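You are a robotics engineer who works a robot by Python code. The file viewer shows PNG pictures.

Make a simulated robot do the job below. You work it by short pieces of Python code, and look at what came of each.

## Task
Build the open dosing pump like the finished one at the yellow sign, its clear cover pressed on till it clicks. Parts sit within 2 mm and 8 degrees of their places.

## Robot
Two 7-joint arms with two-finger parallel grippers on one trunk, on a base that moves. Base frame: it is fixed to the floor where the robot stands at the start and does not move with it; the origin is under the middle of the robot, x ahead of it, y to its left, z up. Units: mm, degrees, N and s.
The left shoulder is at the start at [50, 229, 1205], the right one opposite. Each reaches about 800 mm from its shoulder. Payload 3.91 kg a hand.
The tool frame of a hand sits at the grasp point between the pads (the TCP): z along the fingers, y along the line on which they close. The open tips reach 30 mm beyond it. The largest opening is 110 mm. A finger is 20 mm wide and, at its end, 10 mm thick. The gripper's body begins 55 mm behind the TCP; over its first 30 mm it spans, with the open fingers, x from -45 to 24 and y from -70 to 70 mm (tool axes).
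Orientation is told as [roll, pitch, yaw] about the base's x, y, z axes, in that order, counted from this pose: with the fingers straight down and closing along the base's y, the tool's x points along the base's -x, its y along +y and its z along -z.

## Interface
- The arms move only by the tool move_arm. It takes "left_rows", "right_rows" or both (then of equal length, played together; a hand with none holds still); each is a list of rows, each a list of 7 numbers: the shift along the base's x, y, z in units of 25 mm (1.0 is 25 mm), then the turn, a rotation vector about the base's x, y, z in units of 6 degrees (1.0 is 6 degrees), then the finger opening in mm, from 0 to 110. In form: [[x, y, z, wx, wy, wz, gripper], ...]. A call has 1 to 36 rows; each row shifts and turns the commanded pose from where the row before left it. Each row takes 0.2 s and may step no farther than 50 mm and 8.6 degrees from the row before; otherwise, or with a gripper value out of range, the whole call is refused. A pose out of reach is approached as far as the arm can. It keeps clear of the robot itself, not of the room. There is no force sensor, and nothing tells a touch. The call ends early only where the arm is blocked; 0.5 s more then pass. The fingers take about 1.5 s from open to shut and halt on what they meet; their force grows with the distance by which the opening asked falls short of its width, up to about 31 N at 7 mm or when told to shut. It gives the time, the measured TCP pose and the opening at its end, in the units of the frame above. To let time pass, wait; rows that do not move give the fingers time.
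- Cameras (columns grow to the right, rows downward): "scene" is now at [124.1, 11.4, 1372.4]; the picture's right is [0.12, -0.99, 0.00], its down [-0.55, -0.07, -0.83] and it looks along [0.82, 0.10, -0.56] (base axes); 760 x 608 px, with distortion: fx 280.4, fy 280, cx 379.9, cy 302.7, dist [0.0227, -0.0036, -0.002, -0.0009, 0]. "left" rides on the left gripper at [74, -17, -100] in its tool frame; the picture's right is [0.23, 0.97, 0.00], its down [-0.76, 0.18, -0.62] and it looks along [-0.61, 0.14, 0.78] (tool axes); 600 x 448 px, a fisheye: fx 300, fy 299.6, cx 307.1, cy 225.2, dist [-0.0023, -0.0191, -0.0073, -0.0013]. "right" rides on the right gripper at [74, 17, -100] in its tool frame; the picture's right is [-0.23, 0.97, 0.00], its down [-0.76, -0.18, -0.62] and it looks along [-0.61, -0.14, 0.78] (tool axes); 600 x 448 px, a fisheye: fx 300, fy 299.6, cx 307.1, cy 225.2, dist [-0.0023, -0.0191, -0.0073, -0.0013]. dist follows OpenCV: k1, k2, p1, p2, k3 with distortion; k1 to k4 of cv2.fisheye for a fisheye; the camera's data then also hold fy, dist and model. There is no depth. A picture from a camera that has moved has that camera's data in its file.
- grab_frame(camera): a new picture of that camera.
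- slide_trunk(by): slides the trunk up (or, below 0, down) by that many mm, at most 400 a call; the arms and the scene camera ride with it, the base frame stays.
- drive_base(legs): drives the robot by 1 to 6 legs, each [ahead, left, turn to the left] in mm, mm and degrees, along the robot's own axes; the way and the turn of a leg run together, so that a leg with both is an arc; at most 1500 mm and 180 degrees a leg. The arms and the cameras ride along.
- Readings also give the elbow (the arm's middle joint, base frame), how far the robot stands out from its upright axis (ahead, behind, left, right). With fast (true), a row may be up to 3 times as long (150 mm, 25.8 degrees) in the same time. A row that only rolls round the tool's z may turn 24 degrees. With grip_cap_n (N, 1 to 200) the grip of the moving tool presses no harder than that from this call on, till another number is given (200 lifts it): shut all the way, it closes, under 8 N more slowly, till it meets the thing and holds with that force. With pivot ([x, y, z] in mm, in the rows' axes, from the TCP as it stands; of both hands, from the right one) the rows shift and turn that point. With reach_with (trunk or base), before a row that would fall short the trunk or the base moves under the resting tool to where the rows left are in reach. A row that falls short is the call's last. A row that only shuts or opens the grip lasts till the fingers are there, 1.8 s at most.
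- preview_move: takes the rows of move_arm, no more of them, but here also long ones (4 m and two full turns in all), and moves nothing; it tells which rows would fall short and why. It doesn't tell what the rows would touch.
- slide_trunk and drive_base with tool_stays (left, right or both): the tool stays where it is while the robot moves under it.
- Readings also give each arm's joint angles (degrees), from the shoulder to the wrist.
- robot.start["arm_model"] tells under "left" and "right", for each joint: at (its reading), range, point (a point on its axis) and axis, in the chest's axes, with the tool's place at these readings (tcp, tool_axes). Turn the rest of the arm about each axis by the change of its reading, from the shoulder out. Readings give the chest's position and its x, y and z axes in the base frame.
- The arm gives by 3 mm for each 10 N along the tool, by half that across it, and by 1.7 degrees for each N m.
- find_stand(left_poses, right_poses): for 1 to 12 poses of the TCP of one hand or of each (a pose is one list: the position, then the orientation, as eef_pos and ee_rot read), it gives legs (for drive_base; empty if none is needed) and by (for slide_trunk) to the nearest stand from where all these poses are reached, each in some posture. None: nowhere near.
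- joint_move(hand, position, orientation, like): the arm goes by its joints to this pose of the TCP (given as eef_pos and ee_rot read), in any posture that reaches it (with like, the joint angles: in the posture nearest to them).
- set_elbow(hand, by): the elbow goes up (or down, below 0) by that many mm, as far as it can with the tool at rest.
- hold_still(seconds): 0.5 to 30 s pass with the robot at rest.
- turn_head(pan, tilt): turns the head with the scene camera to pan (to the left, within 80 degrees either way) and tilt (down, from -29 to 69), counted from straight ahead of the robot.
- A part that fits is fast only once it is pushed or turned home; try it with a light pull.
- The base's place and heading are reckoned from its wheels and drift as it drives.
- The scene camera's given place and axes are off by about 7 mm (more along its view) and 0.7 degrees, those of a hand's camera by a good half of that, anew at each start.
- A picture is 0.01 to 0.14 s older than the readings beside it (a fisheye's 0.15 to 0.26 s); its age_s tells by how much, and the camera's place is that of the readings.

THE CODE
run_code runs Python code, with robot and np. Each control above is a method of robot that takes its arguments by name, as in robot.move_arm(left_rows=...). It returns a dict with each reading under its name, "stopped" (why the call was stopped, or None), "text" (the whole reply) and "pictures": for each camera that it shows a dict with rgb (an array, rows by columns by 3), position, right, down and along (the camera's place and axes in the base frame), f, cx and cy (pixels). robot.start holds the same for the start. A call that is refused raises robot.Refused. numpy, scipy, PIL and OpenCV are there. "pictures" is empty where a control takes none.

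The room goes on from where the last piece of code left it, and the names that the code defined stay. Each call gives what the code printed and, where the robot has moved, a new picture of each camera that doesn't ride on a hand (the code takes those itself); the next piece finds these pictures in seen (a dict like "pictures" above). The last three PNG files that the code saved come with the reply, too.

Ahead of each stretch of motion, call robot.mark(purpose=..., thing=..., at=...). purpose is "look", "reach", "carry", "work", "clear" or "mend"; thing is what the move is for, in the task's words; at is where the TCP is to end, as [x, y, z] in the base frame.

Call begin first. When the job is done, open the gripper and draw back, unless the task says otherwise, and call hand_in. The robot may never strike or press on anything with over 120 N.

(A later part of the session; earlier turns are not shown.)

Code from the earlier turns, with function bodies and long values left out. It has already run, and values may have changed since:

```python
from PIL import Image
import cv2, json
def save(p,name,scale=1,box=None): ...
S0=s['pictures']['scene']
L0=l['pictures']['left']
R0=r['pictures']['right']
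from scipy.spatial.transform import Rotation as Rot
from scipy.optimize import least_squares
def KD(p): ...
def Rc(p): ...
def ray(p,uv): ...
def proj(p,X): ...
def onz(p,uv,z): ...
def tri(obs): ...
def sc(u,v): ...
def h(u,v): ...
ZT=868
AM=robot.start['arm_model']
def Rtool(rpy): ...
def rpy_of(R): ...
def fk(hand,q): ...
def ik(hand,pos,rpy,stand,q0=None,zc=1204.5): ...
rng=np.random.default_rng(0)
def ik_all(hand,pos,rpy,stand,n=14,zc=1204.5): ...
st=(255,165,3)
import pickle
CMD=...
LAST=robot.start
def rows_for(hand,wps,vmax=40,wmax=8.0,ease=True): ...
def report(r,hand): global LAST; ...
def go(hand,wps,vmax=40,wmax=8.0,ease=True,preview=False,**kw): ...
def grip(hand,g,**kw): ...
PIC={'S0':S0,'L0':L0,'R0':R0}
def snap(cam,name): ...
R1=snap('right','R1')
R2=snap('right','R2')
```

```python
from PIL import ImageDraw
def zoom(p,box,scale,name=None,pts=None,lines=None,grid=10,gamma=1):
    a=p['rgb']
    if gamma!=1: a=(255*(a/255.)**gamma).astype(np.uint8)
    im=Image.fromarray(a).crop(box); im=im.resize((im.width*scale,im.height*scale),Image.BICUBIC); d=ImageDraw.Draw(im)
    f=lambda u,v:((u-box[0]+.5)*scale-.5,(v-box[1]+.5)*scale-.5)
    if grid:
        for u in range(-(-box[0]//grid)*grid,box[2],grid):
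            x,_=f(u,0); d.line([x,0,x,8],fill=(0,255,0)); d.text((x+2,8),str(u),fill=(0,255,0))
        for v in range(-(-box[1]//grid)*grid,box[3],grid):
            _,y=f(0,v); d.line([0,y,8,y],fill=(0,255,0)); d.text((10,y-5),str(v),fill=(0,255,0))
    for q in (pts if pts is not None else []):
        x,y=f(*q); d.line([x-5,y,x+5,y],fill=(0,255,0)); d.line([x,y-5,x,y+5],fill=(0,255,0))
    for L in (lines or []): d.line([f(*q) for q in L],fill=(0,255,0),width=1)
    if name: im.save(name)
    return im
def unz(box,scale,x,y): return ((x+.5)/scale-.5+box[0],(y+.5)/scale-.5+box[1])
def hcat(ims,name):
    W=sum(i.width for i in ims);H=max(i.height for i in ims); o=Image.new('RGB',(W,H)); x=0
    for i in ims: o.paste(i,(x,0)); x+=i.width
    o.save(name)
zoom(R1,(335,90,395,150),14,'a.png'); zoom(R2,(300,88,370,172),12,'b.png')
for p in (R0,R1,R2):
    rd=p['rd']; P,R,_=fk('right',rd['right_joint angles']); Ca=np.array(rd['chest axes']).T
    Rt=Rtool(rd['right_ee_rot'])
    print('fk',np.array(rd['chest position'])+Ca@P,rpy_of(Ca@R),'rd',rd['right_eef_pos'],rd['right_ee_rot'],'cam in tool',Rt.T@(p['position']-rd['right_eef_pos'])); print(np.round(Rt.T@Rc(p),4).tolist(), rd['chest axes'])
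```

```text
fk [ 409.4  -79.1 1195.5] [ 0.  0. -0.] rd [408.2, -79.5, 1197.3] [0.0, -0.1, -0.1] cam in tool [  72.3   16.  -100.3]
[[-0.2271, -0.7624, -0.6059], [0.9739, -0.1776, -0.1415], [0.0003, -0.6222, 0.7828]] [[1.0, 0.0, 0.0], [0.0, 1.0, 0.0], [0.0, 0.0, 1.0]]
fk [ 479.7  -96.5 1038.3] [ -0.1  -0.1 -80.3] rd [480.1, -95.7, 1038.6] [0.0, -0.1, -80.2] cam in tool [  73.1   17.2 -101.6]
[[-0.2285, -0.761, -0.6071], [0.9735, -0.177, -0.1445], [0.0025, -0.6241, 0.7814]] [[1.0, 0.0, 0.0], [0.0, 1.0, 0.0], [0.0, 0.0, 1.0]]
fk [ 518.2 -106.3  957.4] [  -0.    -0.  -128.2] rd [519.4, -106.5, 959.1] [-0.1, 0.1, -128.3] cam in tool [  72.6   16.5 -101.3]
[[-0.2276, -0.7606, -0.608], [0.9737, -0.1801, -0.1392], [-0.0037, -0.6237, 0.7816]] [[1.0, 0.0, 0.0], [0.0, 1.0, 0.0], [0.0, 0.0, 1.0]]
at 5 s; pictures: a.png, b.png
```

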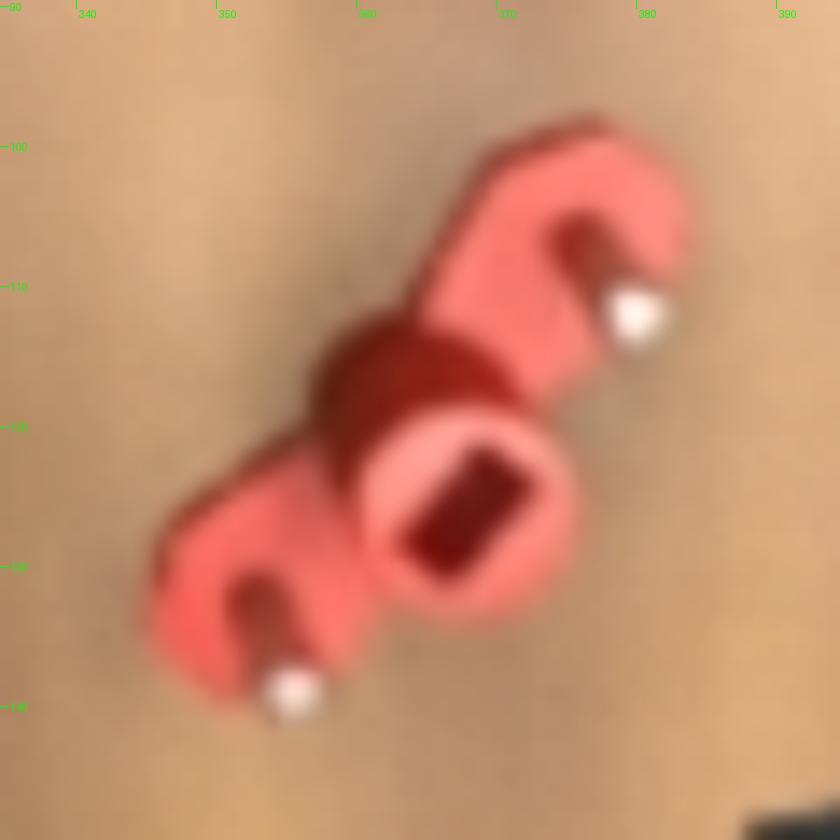

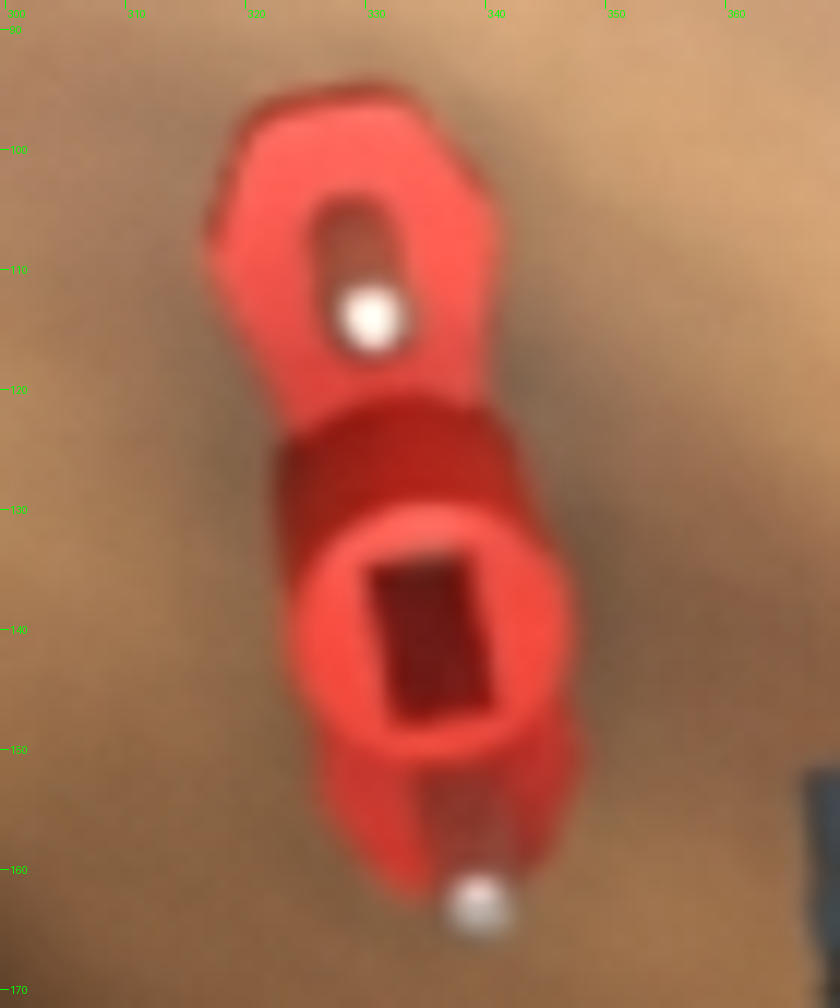

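```python
def nominal(hand):
    s=1 if hand=='right' else -1
    t=np.array([73.7,17.2*s,-100.2]); al=np.array([-0.6072,-0.1420*s,0.7817]); al/=np.linalg.norm(al)
    ri=np.array([-0.2278*s,0.9737,0]); ri-=al*(ri@al); ri/=np.linalg.norm(ri); return np.stack([ri,np.cross(al,ri),al],1),t
def toolpose(p,hand):
    Rm,tm=nominal(hand); R=Rc(p)@Rm.T; return R,p['position']-R@tm
def fingerlines(op,w=10,z=30):
    L=[]
    for s in(1,-1):
        y=s*op/2; y2=y+s*10
        L+= [[[w,y,0],[w,y,z],[-w,y,z],[-w,y,0]],[[w,y,z],[w,y2,z],[w,y2,10]]]
    return L
ims=[]
for p,op in((R0,110),(R1,70),(R2,44)):
    R,t=toolpose(p,'right'); print(t,np.round(rpy_of(R),2).tolist())
    ims.append(zoom(p,(170,125,480,260),4,lines=[proj(p,np.array(l)@R.T+t) for l in fingerlines(op)],gamma=0.6,grid=20))
def vcat(ims,name):
    W=max(i.width for i in ims);H=sum(i.height for i in ims); o=Image.new('RGB',(W,H)); y=0
    for i in ims: o.paste(i,(0,y)); y+=i.height
    o.save(name)
vcat(ims,'a.png')
b1=(335,90,395,150);b2=(300,88,370,172);b0=(280,132,332,172)
obsA=[(R0,unz(b0,14,499,412)),(R1,unz(b1,14,635,314)),(R2,unz(b2,12,372,318))]
obsB=[(R0,unz(b0,14,220,286)),(R1,unz(b1,14,294,692)),(R2,unz(b2,12,479,905))]
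obsH=[(R0,unz(b0,14,360,358)),(R1,unz(b1,14,468,514)),(R2,unz(b2,12,432,635))]
for o in(obsA,obsB,obsH): print(tri(o))
```

```text
[ 409.5  -80.7 1197.3] [0.01, 0.0, -0.06]
[ 479.9  -96.4 1040.1] [-0.15, -0.1, -80.24]
[ 518.4 -107.2  960.2] [0.1, 0.04, -128.29]
(array([ 542.8, -102.3,  879.1]), [array([-2. ,  2.1]), array([-2.4,  0.2]), array([-5.2, -4.2])])
(array([ 520.6, -128.5,  880.4]), [array([-2. ,  2.5]), array([-2.3,  0.3]), array([-5.4, -4. ])])
(array([ 531.7, -115.4,  881.9]), [array([-2. ,  2.3]), array([-2.3,  0.3]), array([-5.3, -4.1])])
at 5 s; pictures: a.png
```

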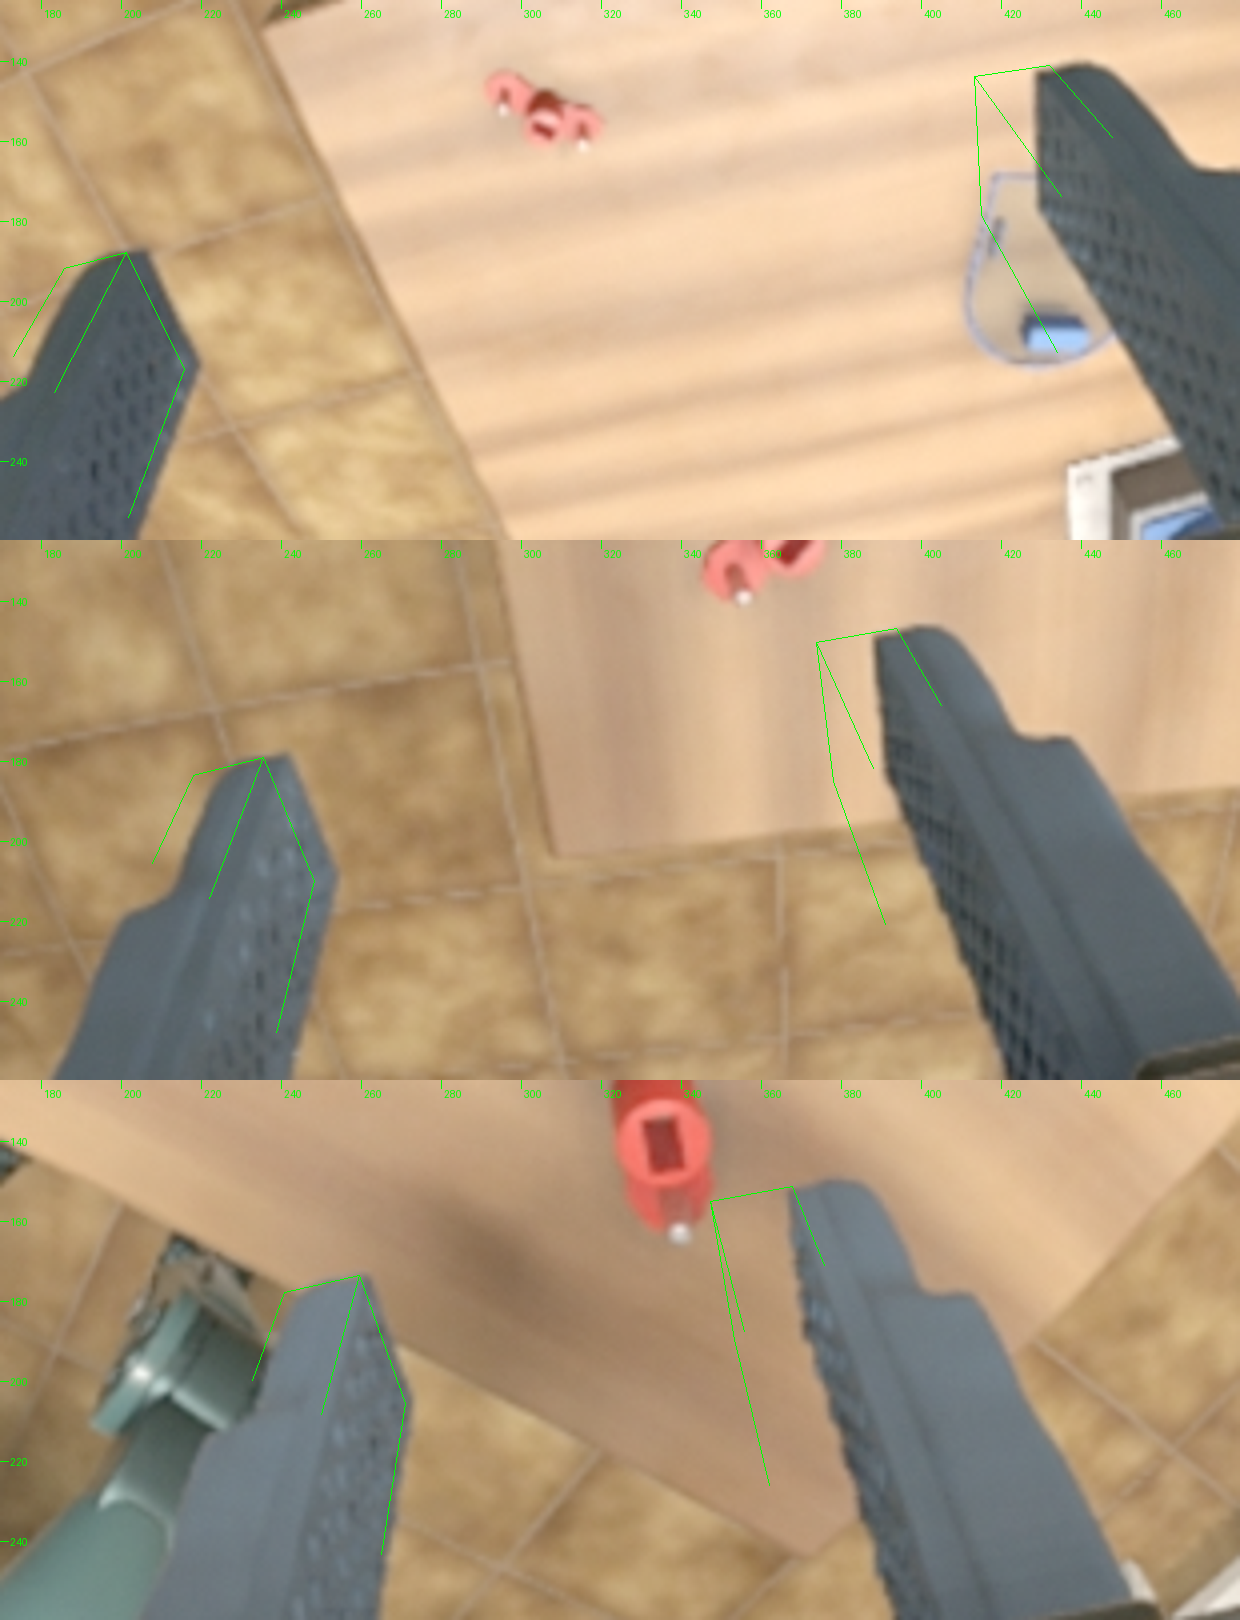

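```python
import time
R2b=snap('right','R2b'); print(R2b['position'],R2b['age_s'],toolpose(R2b,'right')[1],np.round(rpy_of(toolpose(R2b,'right')[0]),2).tolist())
print(robot.grab_frame(camera='right')['text'])
S1=snap('scene','S1'); print(S1['position'],S1['along'].tolist())
ims=[]
for p in (R0,R1,R2b):
    ims.append(p)
B={0:[(185,175,235,230),(415,130,465,185)],1:[(218,168,268,223),(375,138,425,193)],2:[(240,163,290,218),(350,140,400,195)]}
vcat([ (lambda a:(hcat(a,'t.png'),Image.open('t.png').copy())[1])([zoom(ims[i],b,8,gamma=0.6) for b in B[i]]) for i in range(3)],'a.png')
zoom(R2b,b2,12,'b.png')
```

```text
[ 577.4  -60.  1060.5] 0.181 [ 518.4 -107.2  960.2] [0.1, 0.04, -128.29]
taken
[ 124.1   11.4 1371.7] [0.8248, 0.099, -0.5567]
at 5 s; pictures: t.png, a.png, b.png
```

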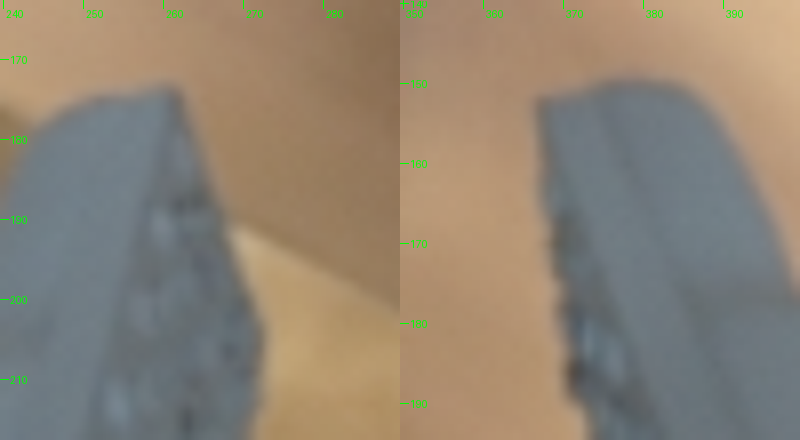

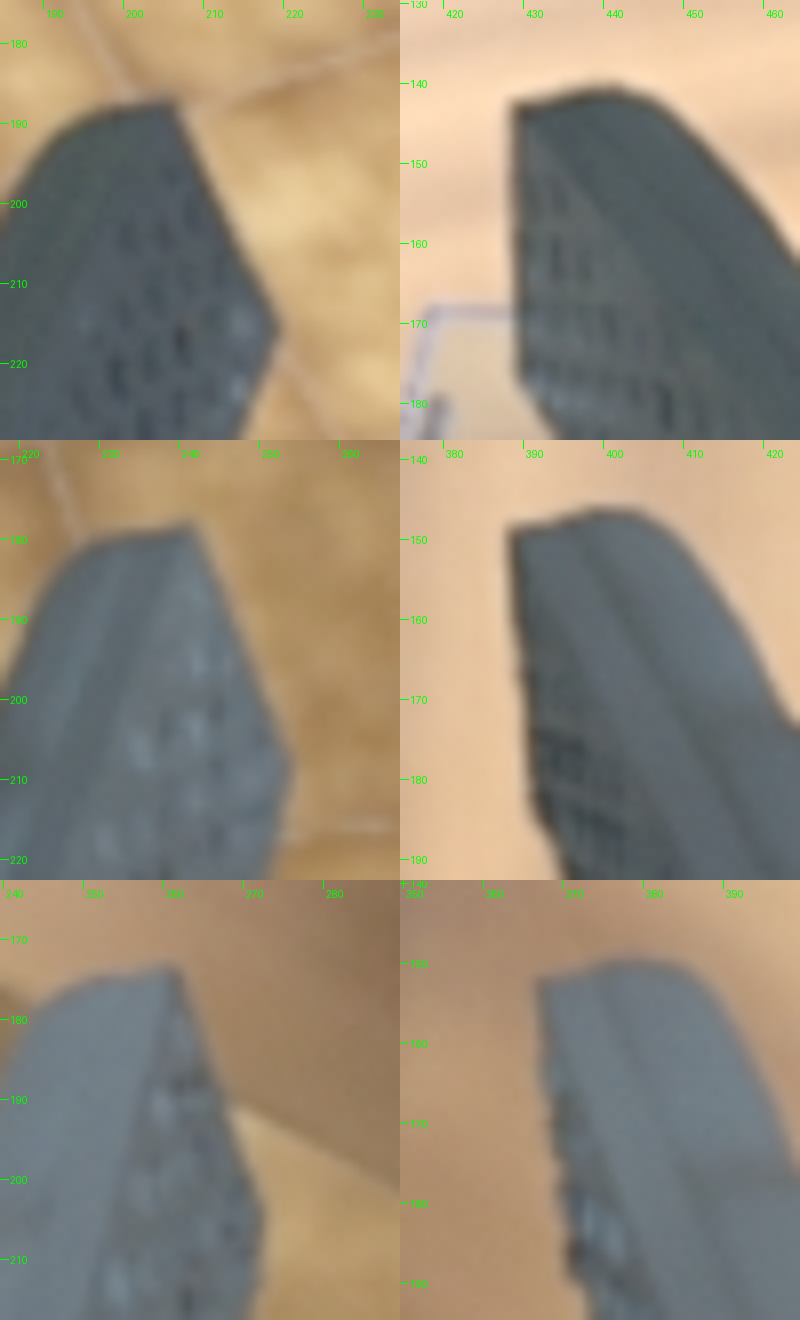

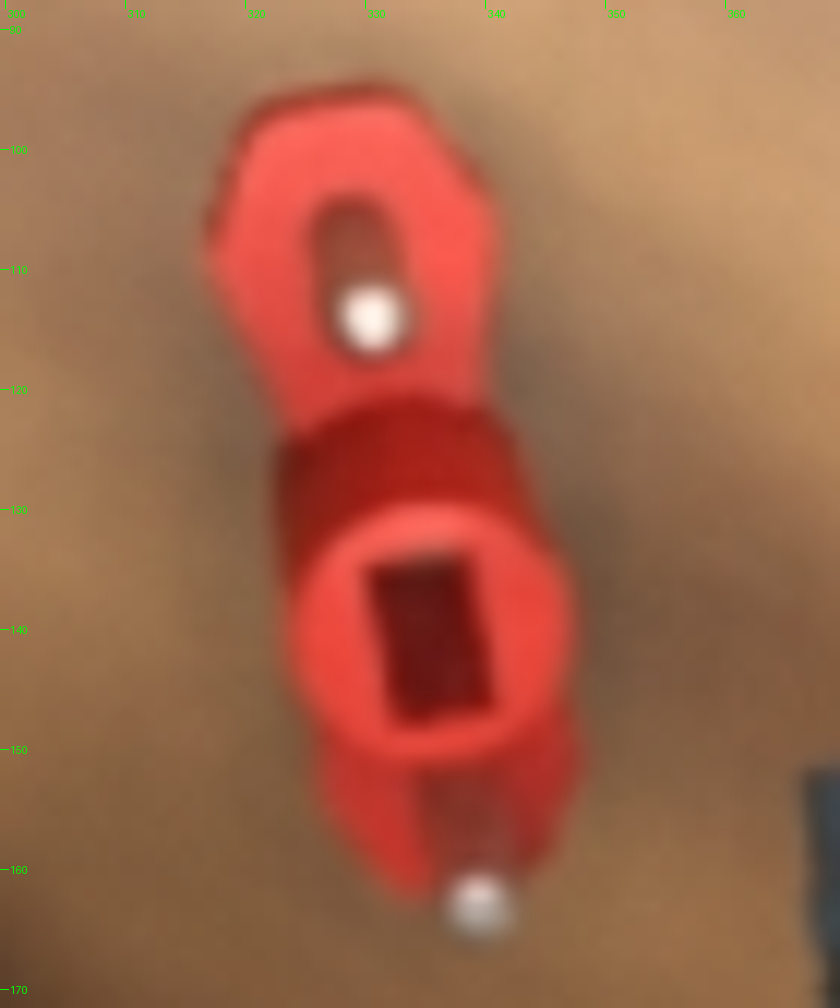

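```python
def settle(hand='right'):
    r=robot.hold_still(seconds=0.5); report(r,hand); return r
settle()
R2b=snap('right','R2b'); print(R2b['position'],R2b['age_s'],toolpose(R2b,'right')[1],np.round(rpy_of(toolpose(R2b,'right')[0]),2).tolist())
hcat([zoom(R2b,b,8,gamma=0.6) for b in B[2]],'a.png')
zoom(R2b,b2,12,'b.png')
```

```text
t 5.6 stopped None right [519.3, -106.4, 959.0] [0.0, 0.0, -128.2] open 44.4 q [106.7, 18.1, -126.8, 81.7, -67.3, 62.8, 1.0] chest [-0.2, -0.3, 1203.2] | cmd [ 518. -106.  960.] [   0.    0. -128.]
[ 577.2  -59.7 1060.4] 0.191 [ 518.2 -107.   960.2] [0.09, 0.02, -128.23]
at 6 s; pictures: scene, a.png, b.png
```

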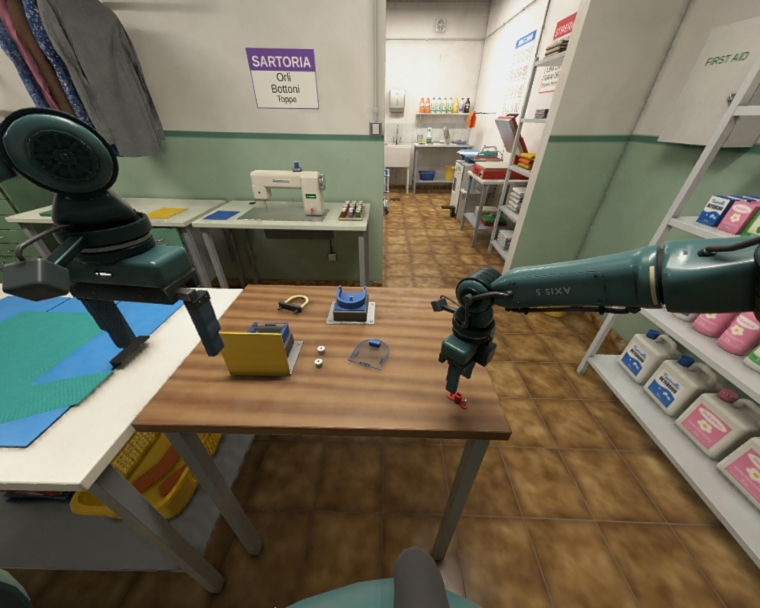

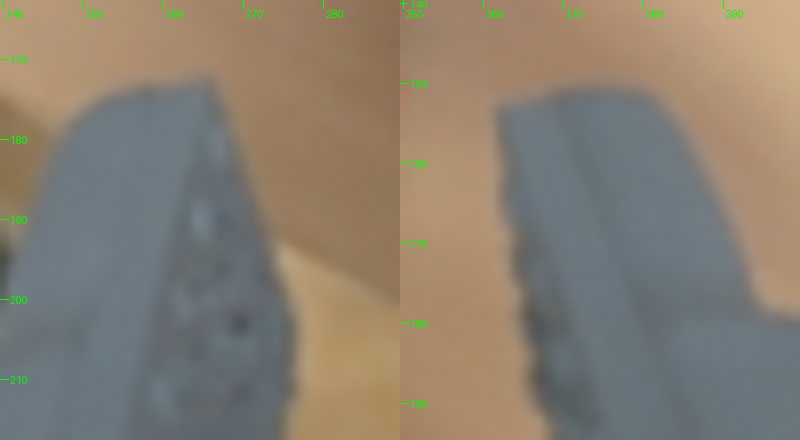

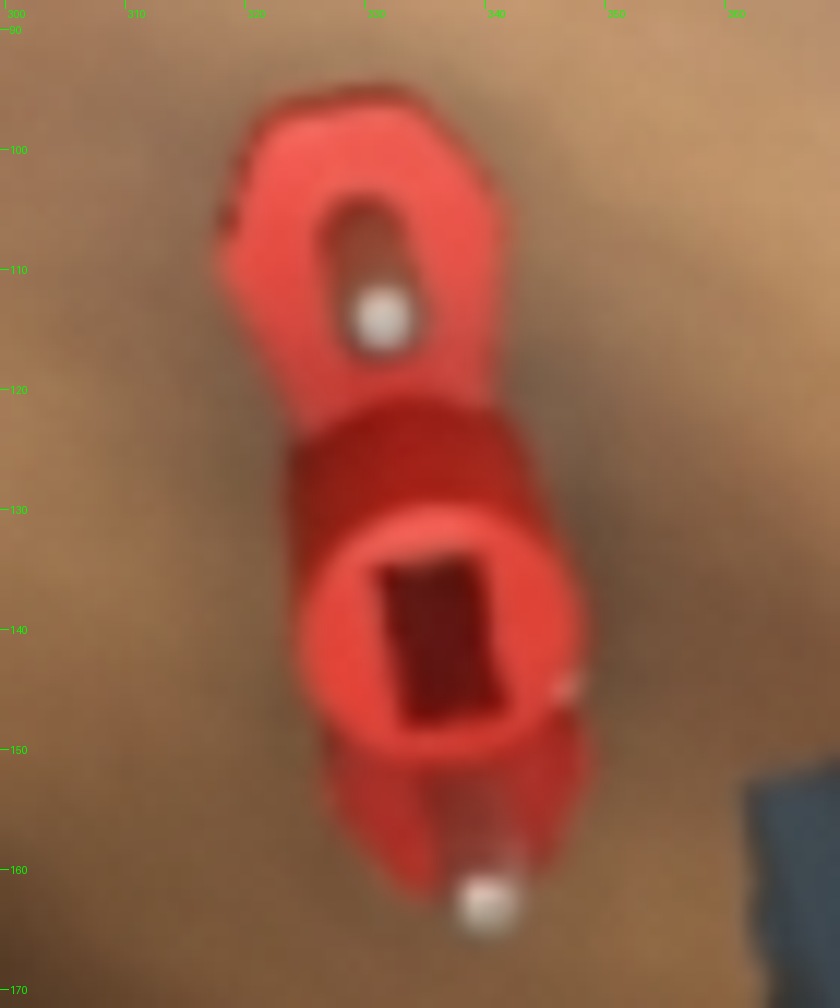

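```python
def pose_prior(p,hand):
    R1_,t1=toolpose(p,hand); rd=p['rd']; R2_=Rtool(rd[hand+'_ee_rot']); t2=np.array(rd[hand+'_eef_pos'],float)
    return Rot.from_matrix([R1_,R2_]).mean().as_matrix(),(t1+t2)/2
def camfrom(p,Rt,tt,hand,mount):
    Rm,tm=nominal(hand); Rm=Rot.from_rotvec(np.radians(mount[3:])).as_matrix()@Rm; tm=tm+mount[:3]
    Rw=Rt@Rm; q=dict(p); q['position']=tt+Rt@tm; q['right'],q['down'],q['along']=Rw.T; q['Rt']=Rt; q['tt']=tt; return q
def camscene(p,m):
    Rw=Rc(p); q=dict(p); q['position']=p['position']+Rw@m[:3]; q['right'],q['down'],q['along']=(Rw@Rot.from_rotvec(np.radians(m[3:])).as_matrix()).T; return q
HAND={'R':'right','L':'left','S':'scene'}
def BA(obs,tobs,extra=None,X0=None,sp=0.55,sr=0.08,verbose=True,mprior=None):
    """obs: (view,pt,uv,sigma); tobs: (view, tool xyz, uv, sigma)"""
    views=sorted({o[0] for o in obs}|{o[0] for o in tobs}); pts=sorted({o[1] for o in obs})
    pri={v:pose_prior(PIC[v],HAND[v[0]]) for v in views if v[0]!='S'}
    def cams(x):
        M={'right':x[0:6],'left':x[6:12],'scene':x[12:18]}; C={}
        for i,v in enumerate(views):
            d=x[18+6*i:24+6*i]; hd=HAND[v[0]]
            if hd=='scene': C[v]=camscene(PIC[v],M[hd]+d)
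            else: C[v]=camfrom(PIC[v],Rot.from_rotvec(np.radians(d[3:])).as_matrix()@pri[v][0],pri[v][1]+d[:3],hd,M[hd])
        return M,C
    n0=18+6*len(views); x=np.zeros(n0+3*len(pts)); _,C=cams(x)
    for j,k in enumerate(pts):
        o=[(C[a[0]],a[2]) for a in obs if a[1]==k]
        x[n0+3*j:n0+3*j+3]=X0[k] if X0 and k in X0 else (tri(o)[0] if len(o)>1 else onz(o[0][0],o[0][1],ZT)[0])
    byv={v:[o for o in obs if o[0]==v] for v in views}; tbv={v:[o for o in tobs if o[0]==v] for v in views}
    def f(x,show=False):
        M,C=cams(x); P={k:x[n0+3*j:n0+3*j+3] for j,k in enumerate(pts)}; r=[]
        for v in views:
            L=byv[v]+tbv[v]; X=[P[o[1]] for o in byv[v]]+[C[v]['tt']+C[v]['Rt']@np.array(o[1],float) for o in tbv[v]]
            e=proj(C[v],X)-np.array([o[2] for o in L]); r.append((e/np.array([o[3] for o in L])[:,None]).ravel())
            if show: print(v,' '.join(f"{o[1]}:{a[0]:.1f},{a[1]:.1f}" for o,a in zip(L,e)))
        r.append(x[0:12]/np.tile([3,3,3,.35,.35,.35],2)); r.append(x[12:18]/[5,5,7,.5,.5,.5]); r.append(x[18:n0]/np.tile([sp]*3+[sr]*3,len(views)))
        if extra: r.append(np.ravel(extra(P)))
        return np.concatenate(r)
    s=least_squares(f,x,x_scale='jac'); x=s.x; M,C=cams(x); P={k:x[n0+3*j:n0+3*j+3] for j,k in enumerate(pts)}
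    cov=np.linalg.pinv(s.jac.T@s.jac); sd=np.sqrt(np.diag(cov))
    if verbose:
        f(x,True); print('cost',round(2*s.cost,1),'n',len(s.fun)-len(x))
        for i,k in enumerate(M): print(k,np.round(M[k],2).tolist(),np.round(sd[6*i:6*i+6],2).tolist())
        for i,v in enumerate(views): print(v,np.round(x[18+6*i:24+6*i],2).tolist())
        for j,k in enumerate(pts): print(k,P[k],sd[n0+3*j:n0+3*j+3])
    return M,C,P
TOBS=[('R0',(10,-55,30),unz((185,175),8,176,100),.7),('R0',(-10,-55,30),unz((185,175),8,282,328),.7),('R0',(10,55,30),unz((415,130),8,111,101),.7),('R0',(-10,55,30),unz((415,130),8,118,376),1.),
('R2b',(10,-22,30),unz((240,163),8,213,75),.7),('R2b',(-10,-22,30),unz((240,163),8,298,325),1.5),('R2b',(10,22,30),unz((350,140),8,96,105),.7)]
OBS=[('R0','A',obsA[0][1],.4),('R0','B',obsB[0][1],.4),('R0','H',obsH[0][1],.4),('R1','A',obsA[1][1],.6),('R1','B',obsB[1][1],.6),('R1','H',obsH[1][1],.6),
('R2b','A',unz(b2,12,382,318),.3),('R2b','B',unz(b2,12,487,903),.3),('R2b','H',unz(b2,12,442,636),.3),
('S0','A',unz((438,382),16,217,138),.5),('S0','B',unz((438,382),16,440,291),.5),('S0','H',unz((438,382),16,332,205),.5),
('L0','A',unz((40,132),14,315,405),.7),('L0','B',unz((40,132),14,160,249),.7),('L0','H',unz((40,132),14,225,338),.7)]
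M,C,P=BA(OBS,TOBS)
hcat([zoom(R0,(222,115,262,155),10),zoom(R1,(288,183,328,223),10),zoom(R2b,(355,220,395,260),10)],'a.png')
hcat([zoom(S0,(490,415,530,455),10),zoom(L0,(12,100,52,140),10)],'b.png')
hcat([zoom(L0,(160,120,220,190),8,gamma=.6),zoom(L0,(385,170,445,240),8,gamma=.6)],'c.png')
```

```text
L0 A:-0.3,0.3 B:0.3,0.1 H:0.1,-0.1
R0 A:0.1,-0.1 B:-0.1,0.0 H:0.0,-0.1 (10, -55, 30):-0.9,-1.0 (-10, -55, 30):0.6,1.4 (10, 55, 30):-0.2,-0.5 (-10, 55, 30):-0.3,1.3
R1 A:-0.0,-0.0 B:0.1,0.0 H:0.1,0.1
R2b A:0.0,-0.0 B:-0.0,0.0 H:-0.0,-0.0 (10, -22, 30):1.3,-0.7 (-10, -22, 30):2.3,1.9 (10, 22, 30):-1.4,-0.1
S0 A:0.2,0.1 B:-0.0,0.0 H:-0.1,-0.1
cost 36.9 n 35
right [-3.11, -5.78, 5.78, 0.1, 0.09, -0.14] [0.55, 0.49, 0.48, 0.15, 0.21, 0.17]
left [-2.41, 0.93, -0.44, -0.06, -0.25, -0.27] [2.51, 2.68, 2.66, 0.26, 0.29, 0.28]
scene [3.74, -0.66, -1.15, 0.05, 0.42, -0.14] [3.91, 3.98, 6.4, 0.36, 0.36, 0.47]
L0 [0.08, 0.03, 0.01, 0.0, -0.01, 0.01]
R0 [-0.16, 0.08, -0.08, 0.01, 0.02, 0.0]
R1 [0.08, -0.07, 0.04, -0.0, -0.01, -0.0]
R2b [-0.01, 0.01, 0.01, -0.0, 0.0, -0.0]
S0 [0.05, -0.01, -0.01, 0.0, 0.01, -0.0]
A [ 538.3 -103.1  879.8] [0.5 0.7 2.2]
B [ 516.8 -129.1  880. ] [0.5 0.8 2. ]
H [ 527.6 -116.2  882. ] [0.5 0.7 2.1]
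at 6 s; pictures: a.png, b.png, c.png
```

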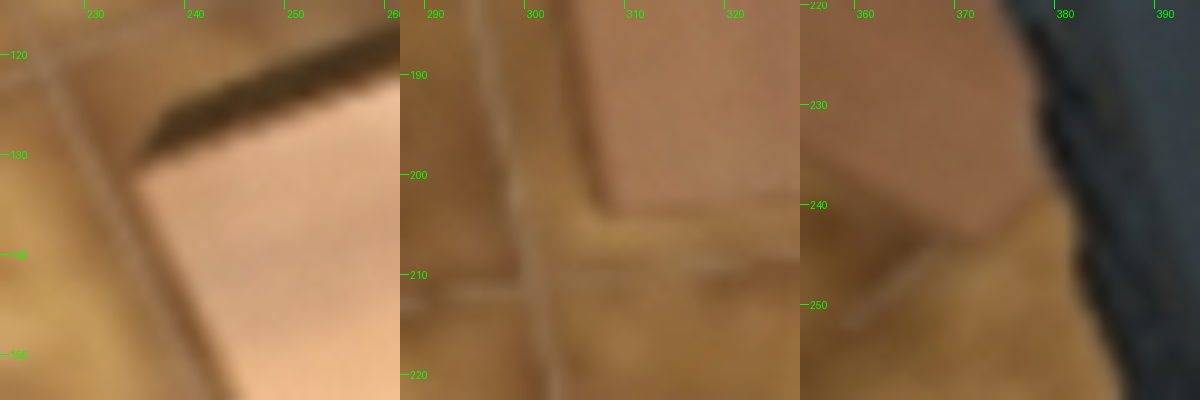

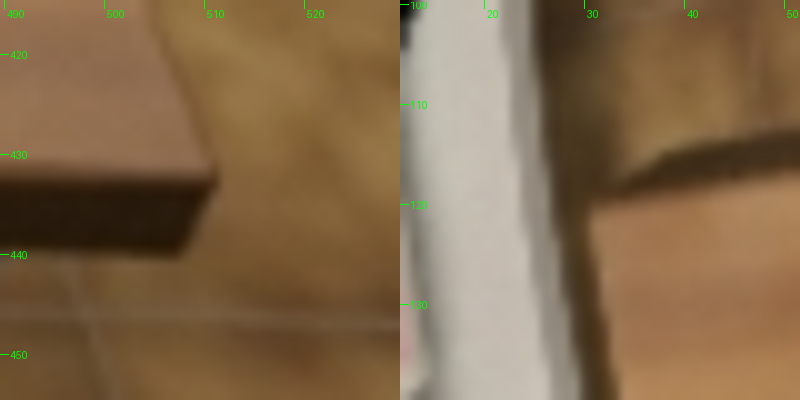

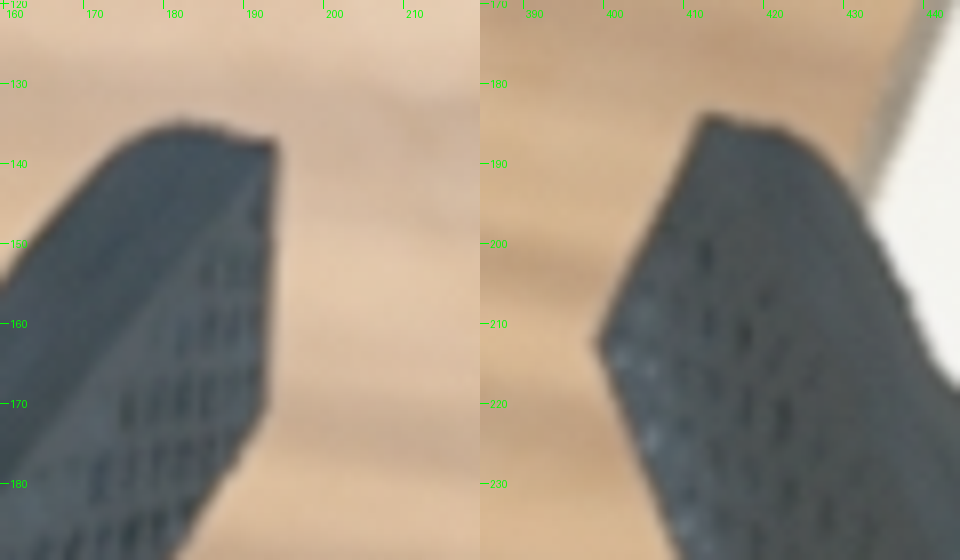

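```python
def ortho(c,z,x0,x1,y0,y1,res,interp=cv2.INTER_CUBIC):
    """top view: rows go along -x, columns along -y"""
    xs=np.arange(x1,x0,-res);ys=np.arange(y1,y0,-res); X,Y=np.meshgrid(xs,ys,indexing='ij')
    uv=proj(c,np.c_[X.ravel(),Y.ravel(),np.full(X.size,z)]).reshape(*X.shape,2).astype(np.float32)
    return cv2.remap(c['rgb'],uv[...,0],uv[...,1],interp)
hcat([Image.fromarray(ortho(C[v],0,100,900,-1000,600,4)) for v in ('R0','R1','R2b')],'a.png')
hcat([Image.fromarray(ortho(C[v],0,100,900,-1000,600,4)) for v in ('S0','L0')],'b.png')
def match(ca,cb,X,half,res,srch):
    A=ortho(ca,X[2],X[0]-half,X[0]+half,X[1]-half,X[1]+half,res); Bm=ortho(cb,X[2],X[0]-half-srch,X[0]+half+srch,X[1]-half-srch,X[1]+half+srch,res)
    def hp(a):
        g=np.log(a.astype(np.float32).mean(2)+5); return cv2.GaussianBlur(g,(0,0),1.5)-cv2.GaussianBlur(g,(0,0),10)
    r=cv2.matchTemplate(hp(Bm),hp(A),cv2.TM_CCOEFF_NORMED); i,j=np.unravel_index(r.argmax(),r.shape)
    if min(i,j)==0 or i==r.shape[0]-1 or j==r.shape[1]-1: return None,0
    di=.5*(r[i-1,j]-r[i+1,j])/(r[i-1,j]-2*r[i,j]+r[i+1,j]); dj=.5*(r[i,j-1]-r[i,j+1])/(r[i,j-1]-2*r[i,j]+r[i,j+1])
    return np.array(X)+[srch-(i+di)*res,srch-(j+dj)*res,0],r[i,j]
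FL={}
for x in range(250,800,100):
  for y in range(-900,600,100):
    X=np.array([x,y,0.]); got=[]
    for v in ('R1','R2b','S0','L0'):
        Y,s=match(C['R0'],C[v],X,60,2,30)
        if s>0.8: got.append((v,Y,s))
    if got: FL[(x,y)]=got; print((x,y),[(v,(Y-X)[:2],round(float(s),2)) for v,Y,s in got])
```

```text
(250, -900) [('R1', array([ 1.3, -1.9]), 0.9)]
(250, -800) [('R1', array([ 2.7, -1.5]), 0.84)]
(250, -700) [('R1', array([ 2.3, -3.3]), 0.94)]
(250, -600) [('R1', array([ 2.3, -1.1]), 0.96)]
(250, -500) [('R1', array([ 1.7, -2.7]), 0.83)]
(250, -400) [('R1', array([ 2. , -2.1]), 0.98)]
(250, -300) [('R1', array([ 3.1, -2.2]), 0.9)]
(250, 400) [('S0', array([ 24.1, -14.5]), 0.82)]
(250, 500) [('S0', array([12.1, -3.9]), 0.91)]
(350, -900) [('R1', array([ 1.5, -3.7]), 0.9), ('L0', array([ 3.7, -1.7]), 0.9)]
(350, -800) [('R1', array([ 2.1, -2.2]), 0.89), ('L0', array([ 3.9, -0.7]), 0.91)]
(350, -700) [('R1', array([ 1.5, -1.9]), 0.97), ('L0', array([ 3.8, -1.4]), 0.97)]
(350, -600) [('R1', array([-0.4, -1.9]), 0.86), ('L0', array([ 3.8, -0.7]), 0.96)]
(350, -500) [('L0', array([ 4.6, -0.9]), 0.92)]
(350, -400) [('L0', array([3.8, 0.2]), 0.91)]
(350, -200) [('L0', array([0.8, 2.1]), 0.85)]
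(350, -100) [('L0', array([ 0.9, -1.7]), 0.86)]
(350, 400) [('L0', array([ 2.9, -2.4]), 0.86)]
(450, -900) [('R1', array([ 1.7, -3.8]), 0.91), ('L0', array([ 3.5, -3.4]), 0.91)]
(450, -800) [('L0', array([ 4.5, -2.2]), 0.91)]
(450, -700) [('L0', array([ 3.5, -1.7]), 0.95)]
(450, -600) [('L0', array([ 3.2, -1.3]), 0.94)]
(450, -500) [('L0', array([ 3.2, -1.9]), 0.92)]
(450, -400) [('L0', array([ 4.6, -1.2]), 0.85)]
(450, 0) [('L0', array([ 4.7, -0.3]), 0.82)]
(450, 100) [('L0', array([ 5.1, -1.8]), 0.86)]
(450, 200) [('L0', array([ 4.8, -2.4]), 0.89)]
(450, 300) [('S0', array([ 2.2, -2.1]), 0.91)]
(450, 400) [('S0', array([ 5. , -3.4]), 0.8), ('L0', array([ 6.6, -1.3]), 0.8)]
(450, 500) [('S0', array([ 4.8, -5.3]), 0.84)]
(550, -900) [('R1', array([ 2.2, -3.1]), 0.95), ('S0', array([-2. ,  0.4]), 0.96), ('L0', array([ 4.4, -2.8]), 0.95)]
(550, -800) [('S0', array([-1.9, -0.1]), 0.92), ('L0', array([ 4.1, -3.4]), 0.92)]
(550, -700) [('S0', array([-1.5, -0.3]), 0.95), ('L0', array([ 4.3, -2.5]), 0.93)]
(550, -600) [('S0', array([-0.6, -0.1]), 0.94), ('L0', array([ 4.7, -2.8]), 0.93)]
(550, -500) [('S0', array([-1.1,  0.1]), 0.91)]
(550, -400) [('S0', array([-0.9,  0.2]), 0.93)]
(550, 100) [('S0', array([ 1.9, -1.1]), 0.82), ('L0', array([ 4.7, -1. ]), 0.83)]
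(550, 200) [('S0', array([ 0.1, -1.8]), 0.91), ('L0', array([ 4. , -3.3]), 0.9)]
(550, 300) [('S0', array([ 2.7, -2.4]), 0.9)]
(550, 500) [('S0', array([ 4.5, -3.2]), 0.84)]
(650, -900) [('R1', array([ 1.9, -1.6]), 0.92), ('S0', array([-2.7,  0.4]), 0.9), ('L0', array([ 4.3, -2.6]), 0.95)]
(650, -800) [('S0', array([-2.1,  0.4]), 0.94), ('L0', array([ 4. , -3.1]), 0.95)]
(650, -700) [('S0', array([-2.2,  0.5]), 0.92)]
(650, -600) [('S0', array([-1. , -0.5]), 0.94)]
(750, -900) [('R1', array([ 1.7, -3.4]), 0.89), ('R2b', array([ 3.4, -8.8]), 0.9), ('S0', array([-3.4, -1.3]), 0.92)]
(750, -800) [('S0', array([-2.6, -0.1]), 0.94)]
(750, -700) [('S0', array([-2.1, -0.6]), 0.97)]
(750, -600) [('S0', array([-0.4,  3.6]), 0.88)]
at 6 s; pictures: a.png, b.png
```

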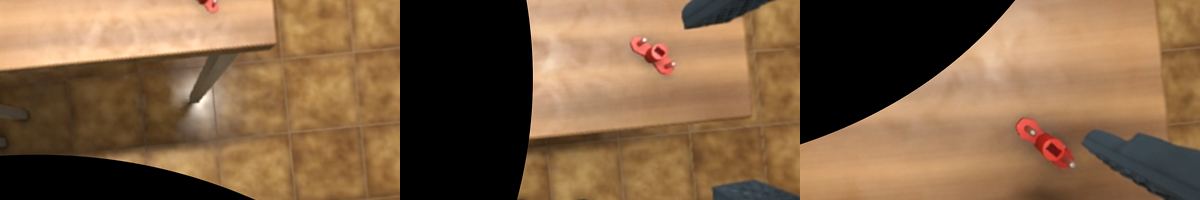

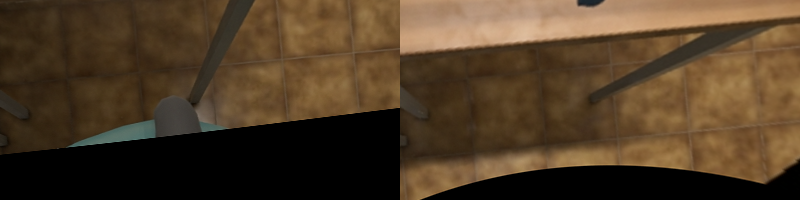

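```python
def BA(obs,tobs,extra=None,X0=None,sp=0.55,sr=0.08,verbose=True,shift=None,quiet=('f',)):
    views=sorted({o[0] for o in obs}|{o[0] for o in tobs}); pts=sorted({o[1] for o in obs})
    pri={v:pose_prior(PIC[v],HAND[v[0]]) for v in views if v[0]!='S'}
    n1=21; n0=n1+6*len(views)
    def cams(x):
        M={'right':x[0:6],'left':x[6:12],'scene':x[12:18],'fing':x[18:21]}; C={}
        for i,v in enumerate(views):
            d=x[n1+6*i:n1+6+6*i]; hd=HAND[v[0]]
            if hd=='scene': C[v]=camscene(PIC[v],M[hd]+d)
            else: C[v]=camfrom(PIC[v],Rot.from_rotvec(np.radians(d[3:])).as_matrix()@pri[v][0],pri[v][1]+d[:3],hd,M[hd])
        return M,C
    x=np.zeros(n0+3*len(pts)); _,C=cams(x)
    for j,k in enumerate(pts):
        o=[(C[a[0]],a[2]) for a in obs if a[1]==k]
        x[n0+3*j:n0+3*j+3]=X0[k] if X0 and k in X0 else (tri(o)[0] if len(o)>1 else onz(o[0][0],o[0][1],0 if k[0]=='f' else ZT)[0])
    byv={v:[o for o in obs if o[0]==v] for v in views}; tbv={v:[o for o in tobs if o[0]==v] for v in views}
    def f(x,show=False):
        M,C=cams(x); P={k:x[n0+3*j:n0+3*j+3] for j,k in enumerate(pts)}; r=[]
        for v in views:
            L=byv[v]+tbv[v]; X=[P[o[1]] for o in byv[v]]+[C[v]['tt']+C[v]['Rt']@(np.array(o[1],float)+np.sign(o[1])*M['fing']) for o in tbv[v]]
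            e=proj(C[v],X)-np.array([o[2] for o in L]); r.append((e/np.array([o[3] for o in L])[:,None]).ravel())
            if show: print(v,' '.join(f"{o[1]}:{a[0]:.1f},{a[1]:.1f}" for o,a in zip(L,e) if not(isinstance(o[1],str) and o[1][0] in quiet and abs(a).max()<1)))
        r.append(x[0:12]/np.tile([3,3,3,.35,.35,.35],2)); r.append(x[12:18]/[5,5,7,.5,.5,.5]); r.append(x[18:21]/[1,.7,.5]); r.append(x[n1:n0]/np.tile([sp]*3+[sr]*3,len(views)))
        r.append(np.array([P[k][2]/2 for k in pts if k[0]=='f']))
        if extra: r.append(np.ravel(extra(P)))
        return np.concatenate(r)
    s=least_squares(f,x,x_scale='jac',loss='soft_l1',f_scale=2); x=s.x; M,C=cams(x); P={k:x[n0+3*j:n0+3*j+3] for j,k in enumerate(pts)}
    cov=np.linalg.pinv(s.jac.T@s.jac); sd=np.sqrt(np.diag(cov))
    if verbose:
        f(x,True); print('cost',round(2*s.cost,1),'n',len(s.fun)-len(x))
        for i,k in enumerate(M): print(k,np.round(M[k],2).tolist(),np.round(sd[6*i:6*i+len(M[k])],2).tolist())
        for i,v in enumerate(views): print(v,np.round(x[n1+6*i:n1+6+6*i],2).tolist())
        for j,k in enumerate(pts):
            if k[0] not in quiet: print(k,P[k],sd[n0+3*j:n0+3*j+3])
    return M,C,P
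FOBS=[]
for (x,y),got in FL.items():
    got=[g for g in got if g[2]>0.88 and np.abs(g[1]-[x,y,0]).max()<10]
    if got:
        k=f'f{x}_{y}'; FOBS.append(('R0',k,proj(C['R0'],[x,y,0])[0],.35))
        for v,Y,s in got: FOBS.append((v,k,proj(C[v],Y)[0],.35))
for x in range(-200,900,100):
  for y in range(-1000,200,100):
    X=np.array([x,y,0.]); Y,s=match(C['R1'],C['R2b'],X,60,2,24)
    if s>0.88: k=f'fb{x}_{y}'; FOBS+=[('R1',k,proj(C['R1'],X)[0],.4),('R2b',k,proj(C['R2b'],Y)[0],.4)]; print(x,y,Y-X,s)
OBS+=[('R0','T',(234.3,131.3),.6),('R1','T',(307.3,204.2),.8),('R2b','T',(372,244.2),.8),('S0','T',(511.4,432.4),.6),('L0','T',(30.2,120.2),.8)]
TOBS+=[('L0',(10,-55,30),unz((160,120),8,279,140),.7),('L0',(-10,-55,30),unz((160,120),8,268,410),1.),('L0',(10,55,30),unz((385,170),8,703-480,112),.7),('L0',(-10,55,30),unz((385,170),8,593-480,343),.7)]
M,C,P=BA(OBS+FOBS,TOBS)
```

```text
-200 -800 [-1.9 -0.6  0. ] 0.94282436
-200 -700 [-2.1 -0.   0. ] 0.9424422
-200 -600 [-1.4 -1.9  0. ] 0.8898065
-200 0 [-1.1 -0.7  0. ] 0.93155384
-100 -600 [-1.6 -1.7  0. ] 0.94900346
400 -1000 [-0.1 -5.   0. ] 0.9249287
500 -1000 [ 0.8 -3.5  0. ] 0.9625907
600 -1000 [-0.8 -3.4  0. ] 0.9570513
L0 A:-0.5,0.6 B:0.1,0.3 H:-0.1,0.2 T:0.3,-0.2 (10, -55, 30):0.2,0.1 (-10, -55, 30):-0.1,0.3 (10, 55, 30):0.0,-0.1 (-10, 55, 30):-0.2,-0.3
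R0 A:0.2,-0.2 B:-0.0,-0.1 H:0.1,-0.2 T:0.1,0.1 (10, -55, 30):-0.7,-0.6 (-10, -55, 30):-0.1,0.0 (10, 55, 30):-0.1,0.1 (-10, 55, 30):-0.3,-0.1
R1 A:-0.2,-0.0 B:-0.0,0.1 H:-0.1,0.2 T:0.4,0.2
R2b A:0.1,-0.0 B:-0.0,-0.0 H:0.0,-0.0 T:-0.2,0.1 (10, -22, 30):0.1,0.2 (-10, -22, 30):0.6,0.7 (10, 22, 30):0.0,0.3
S0 A:0.1,0.1 B:-0.1,0.0 H:-0.1,-0.1 T:0.1,0.1
cost 30.5 n 162
right [-2.02, -5.2, 3.5, 0.23, 0.06, -0.11] [0.52, 0.27, 0.96, 0.06, 0.06, 0.12]
left [-3.19, 2.25, 0.03, 0.07, -0.0, -0.32] [0.53, 0.41, 0.89, 0.09, 0.12, 0.12]
scene [2.24, -0.27, -7.17, 0.16, 0.38, -0.36] [1.42, 1.4, 2.53, 0.13, 0.14, 0.12]
fing [-0.42, 1.05, -0.02] [0.15, 0.29, 0.49]
L0 [0.14, 0.09, 0.26, 0.0, 0.0, 0.01]
R0 [-0.3, 0.37, -0.37, -0.01, 0.02, 0.01]
R1 [-0.03, -0.23, 0.19, -0.01, -0.02, 0.0]
R2b [0.21, -0.18, -0.16, 0.0, 0.01, 0.01]
S0 [0.03, -0.0, -0.04, 0.0, 0.01, -0.01]
A [ 538.6 -103.4  878.9] [0.5 0.6 1.3]
B [ 516.9 -129.7  879.4] [0.5 0.6 1.1]
H [ 527.8 -116.6  881.3] [0.5 0.6 1.2]
T [ 468.  -216.4  857.1] [0.7 0.9 1.4]
at 6 s; pictures: none, as the robot has not moved
```

```python
ZT=857
MOUNT=M
def cal(name):
    p=PIC[name]; hd=HAND[name[0]]
    if hd=='scene': return camscene(p,MOUNT['scene'])
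    return camfrom(p,*pose_prior(p,hd),hd,MOUNT[hd])
robot.mark(purpose='reach',thing='rotor',at=[527.8,-116.6,896])
go('right',[([527.6,-116.4,925],[0,0,-129.4],32),([527.6,-116.4,896],None,30)],vmax=20)
grip('right',0)
settle()
R3=snap('right','R3'); zoom(R3,(240,110,400,260),6,'a.png')
```

```text
t 7.3 stopped None right [528.9, -116.0, 897.3] [0.0, -0.2, -129.3] open 30.5 q [97.7, 17.3, -127.0, 75.5, -71.9, 59.2, 0.0] chest [-0.4, -0.6, 1205.5] | cmd [ 527.6 -116.4  896. ] [   0.     0.  -129.4]
t 8.1 stopped None right [528.9, -115.9, 897.2] [0.0, -0.2, -129.3] open 13.1 q [97.7, 17.3, -127.0, 75.5, -71.9, 59.2, 0.0] chest [-0.4, -0.6, 1205.5] | cmd [ 527.6 -116.4  896. ] [   0.     0.  -129.4]
t 8.6 stopped None right [528.9, -116.0, 897.3] [0.0, -0.2, -129.3] open 13.1 q [97.7, 17.3, -127.0, 75.5, -71.9, 59.2, 0.0] chest [-0.4, -0.6, 1205.5] | cmd [ 527.6 -116.4  896. ] [   0.     0.  -129.4]
at 9 s; pictures: scene, a.png
```

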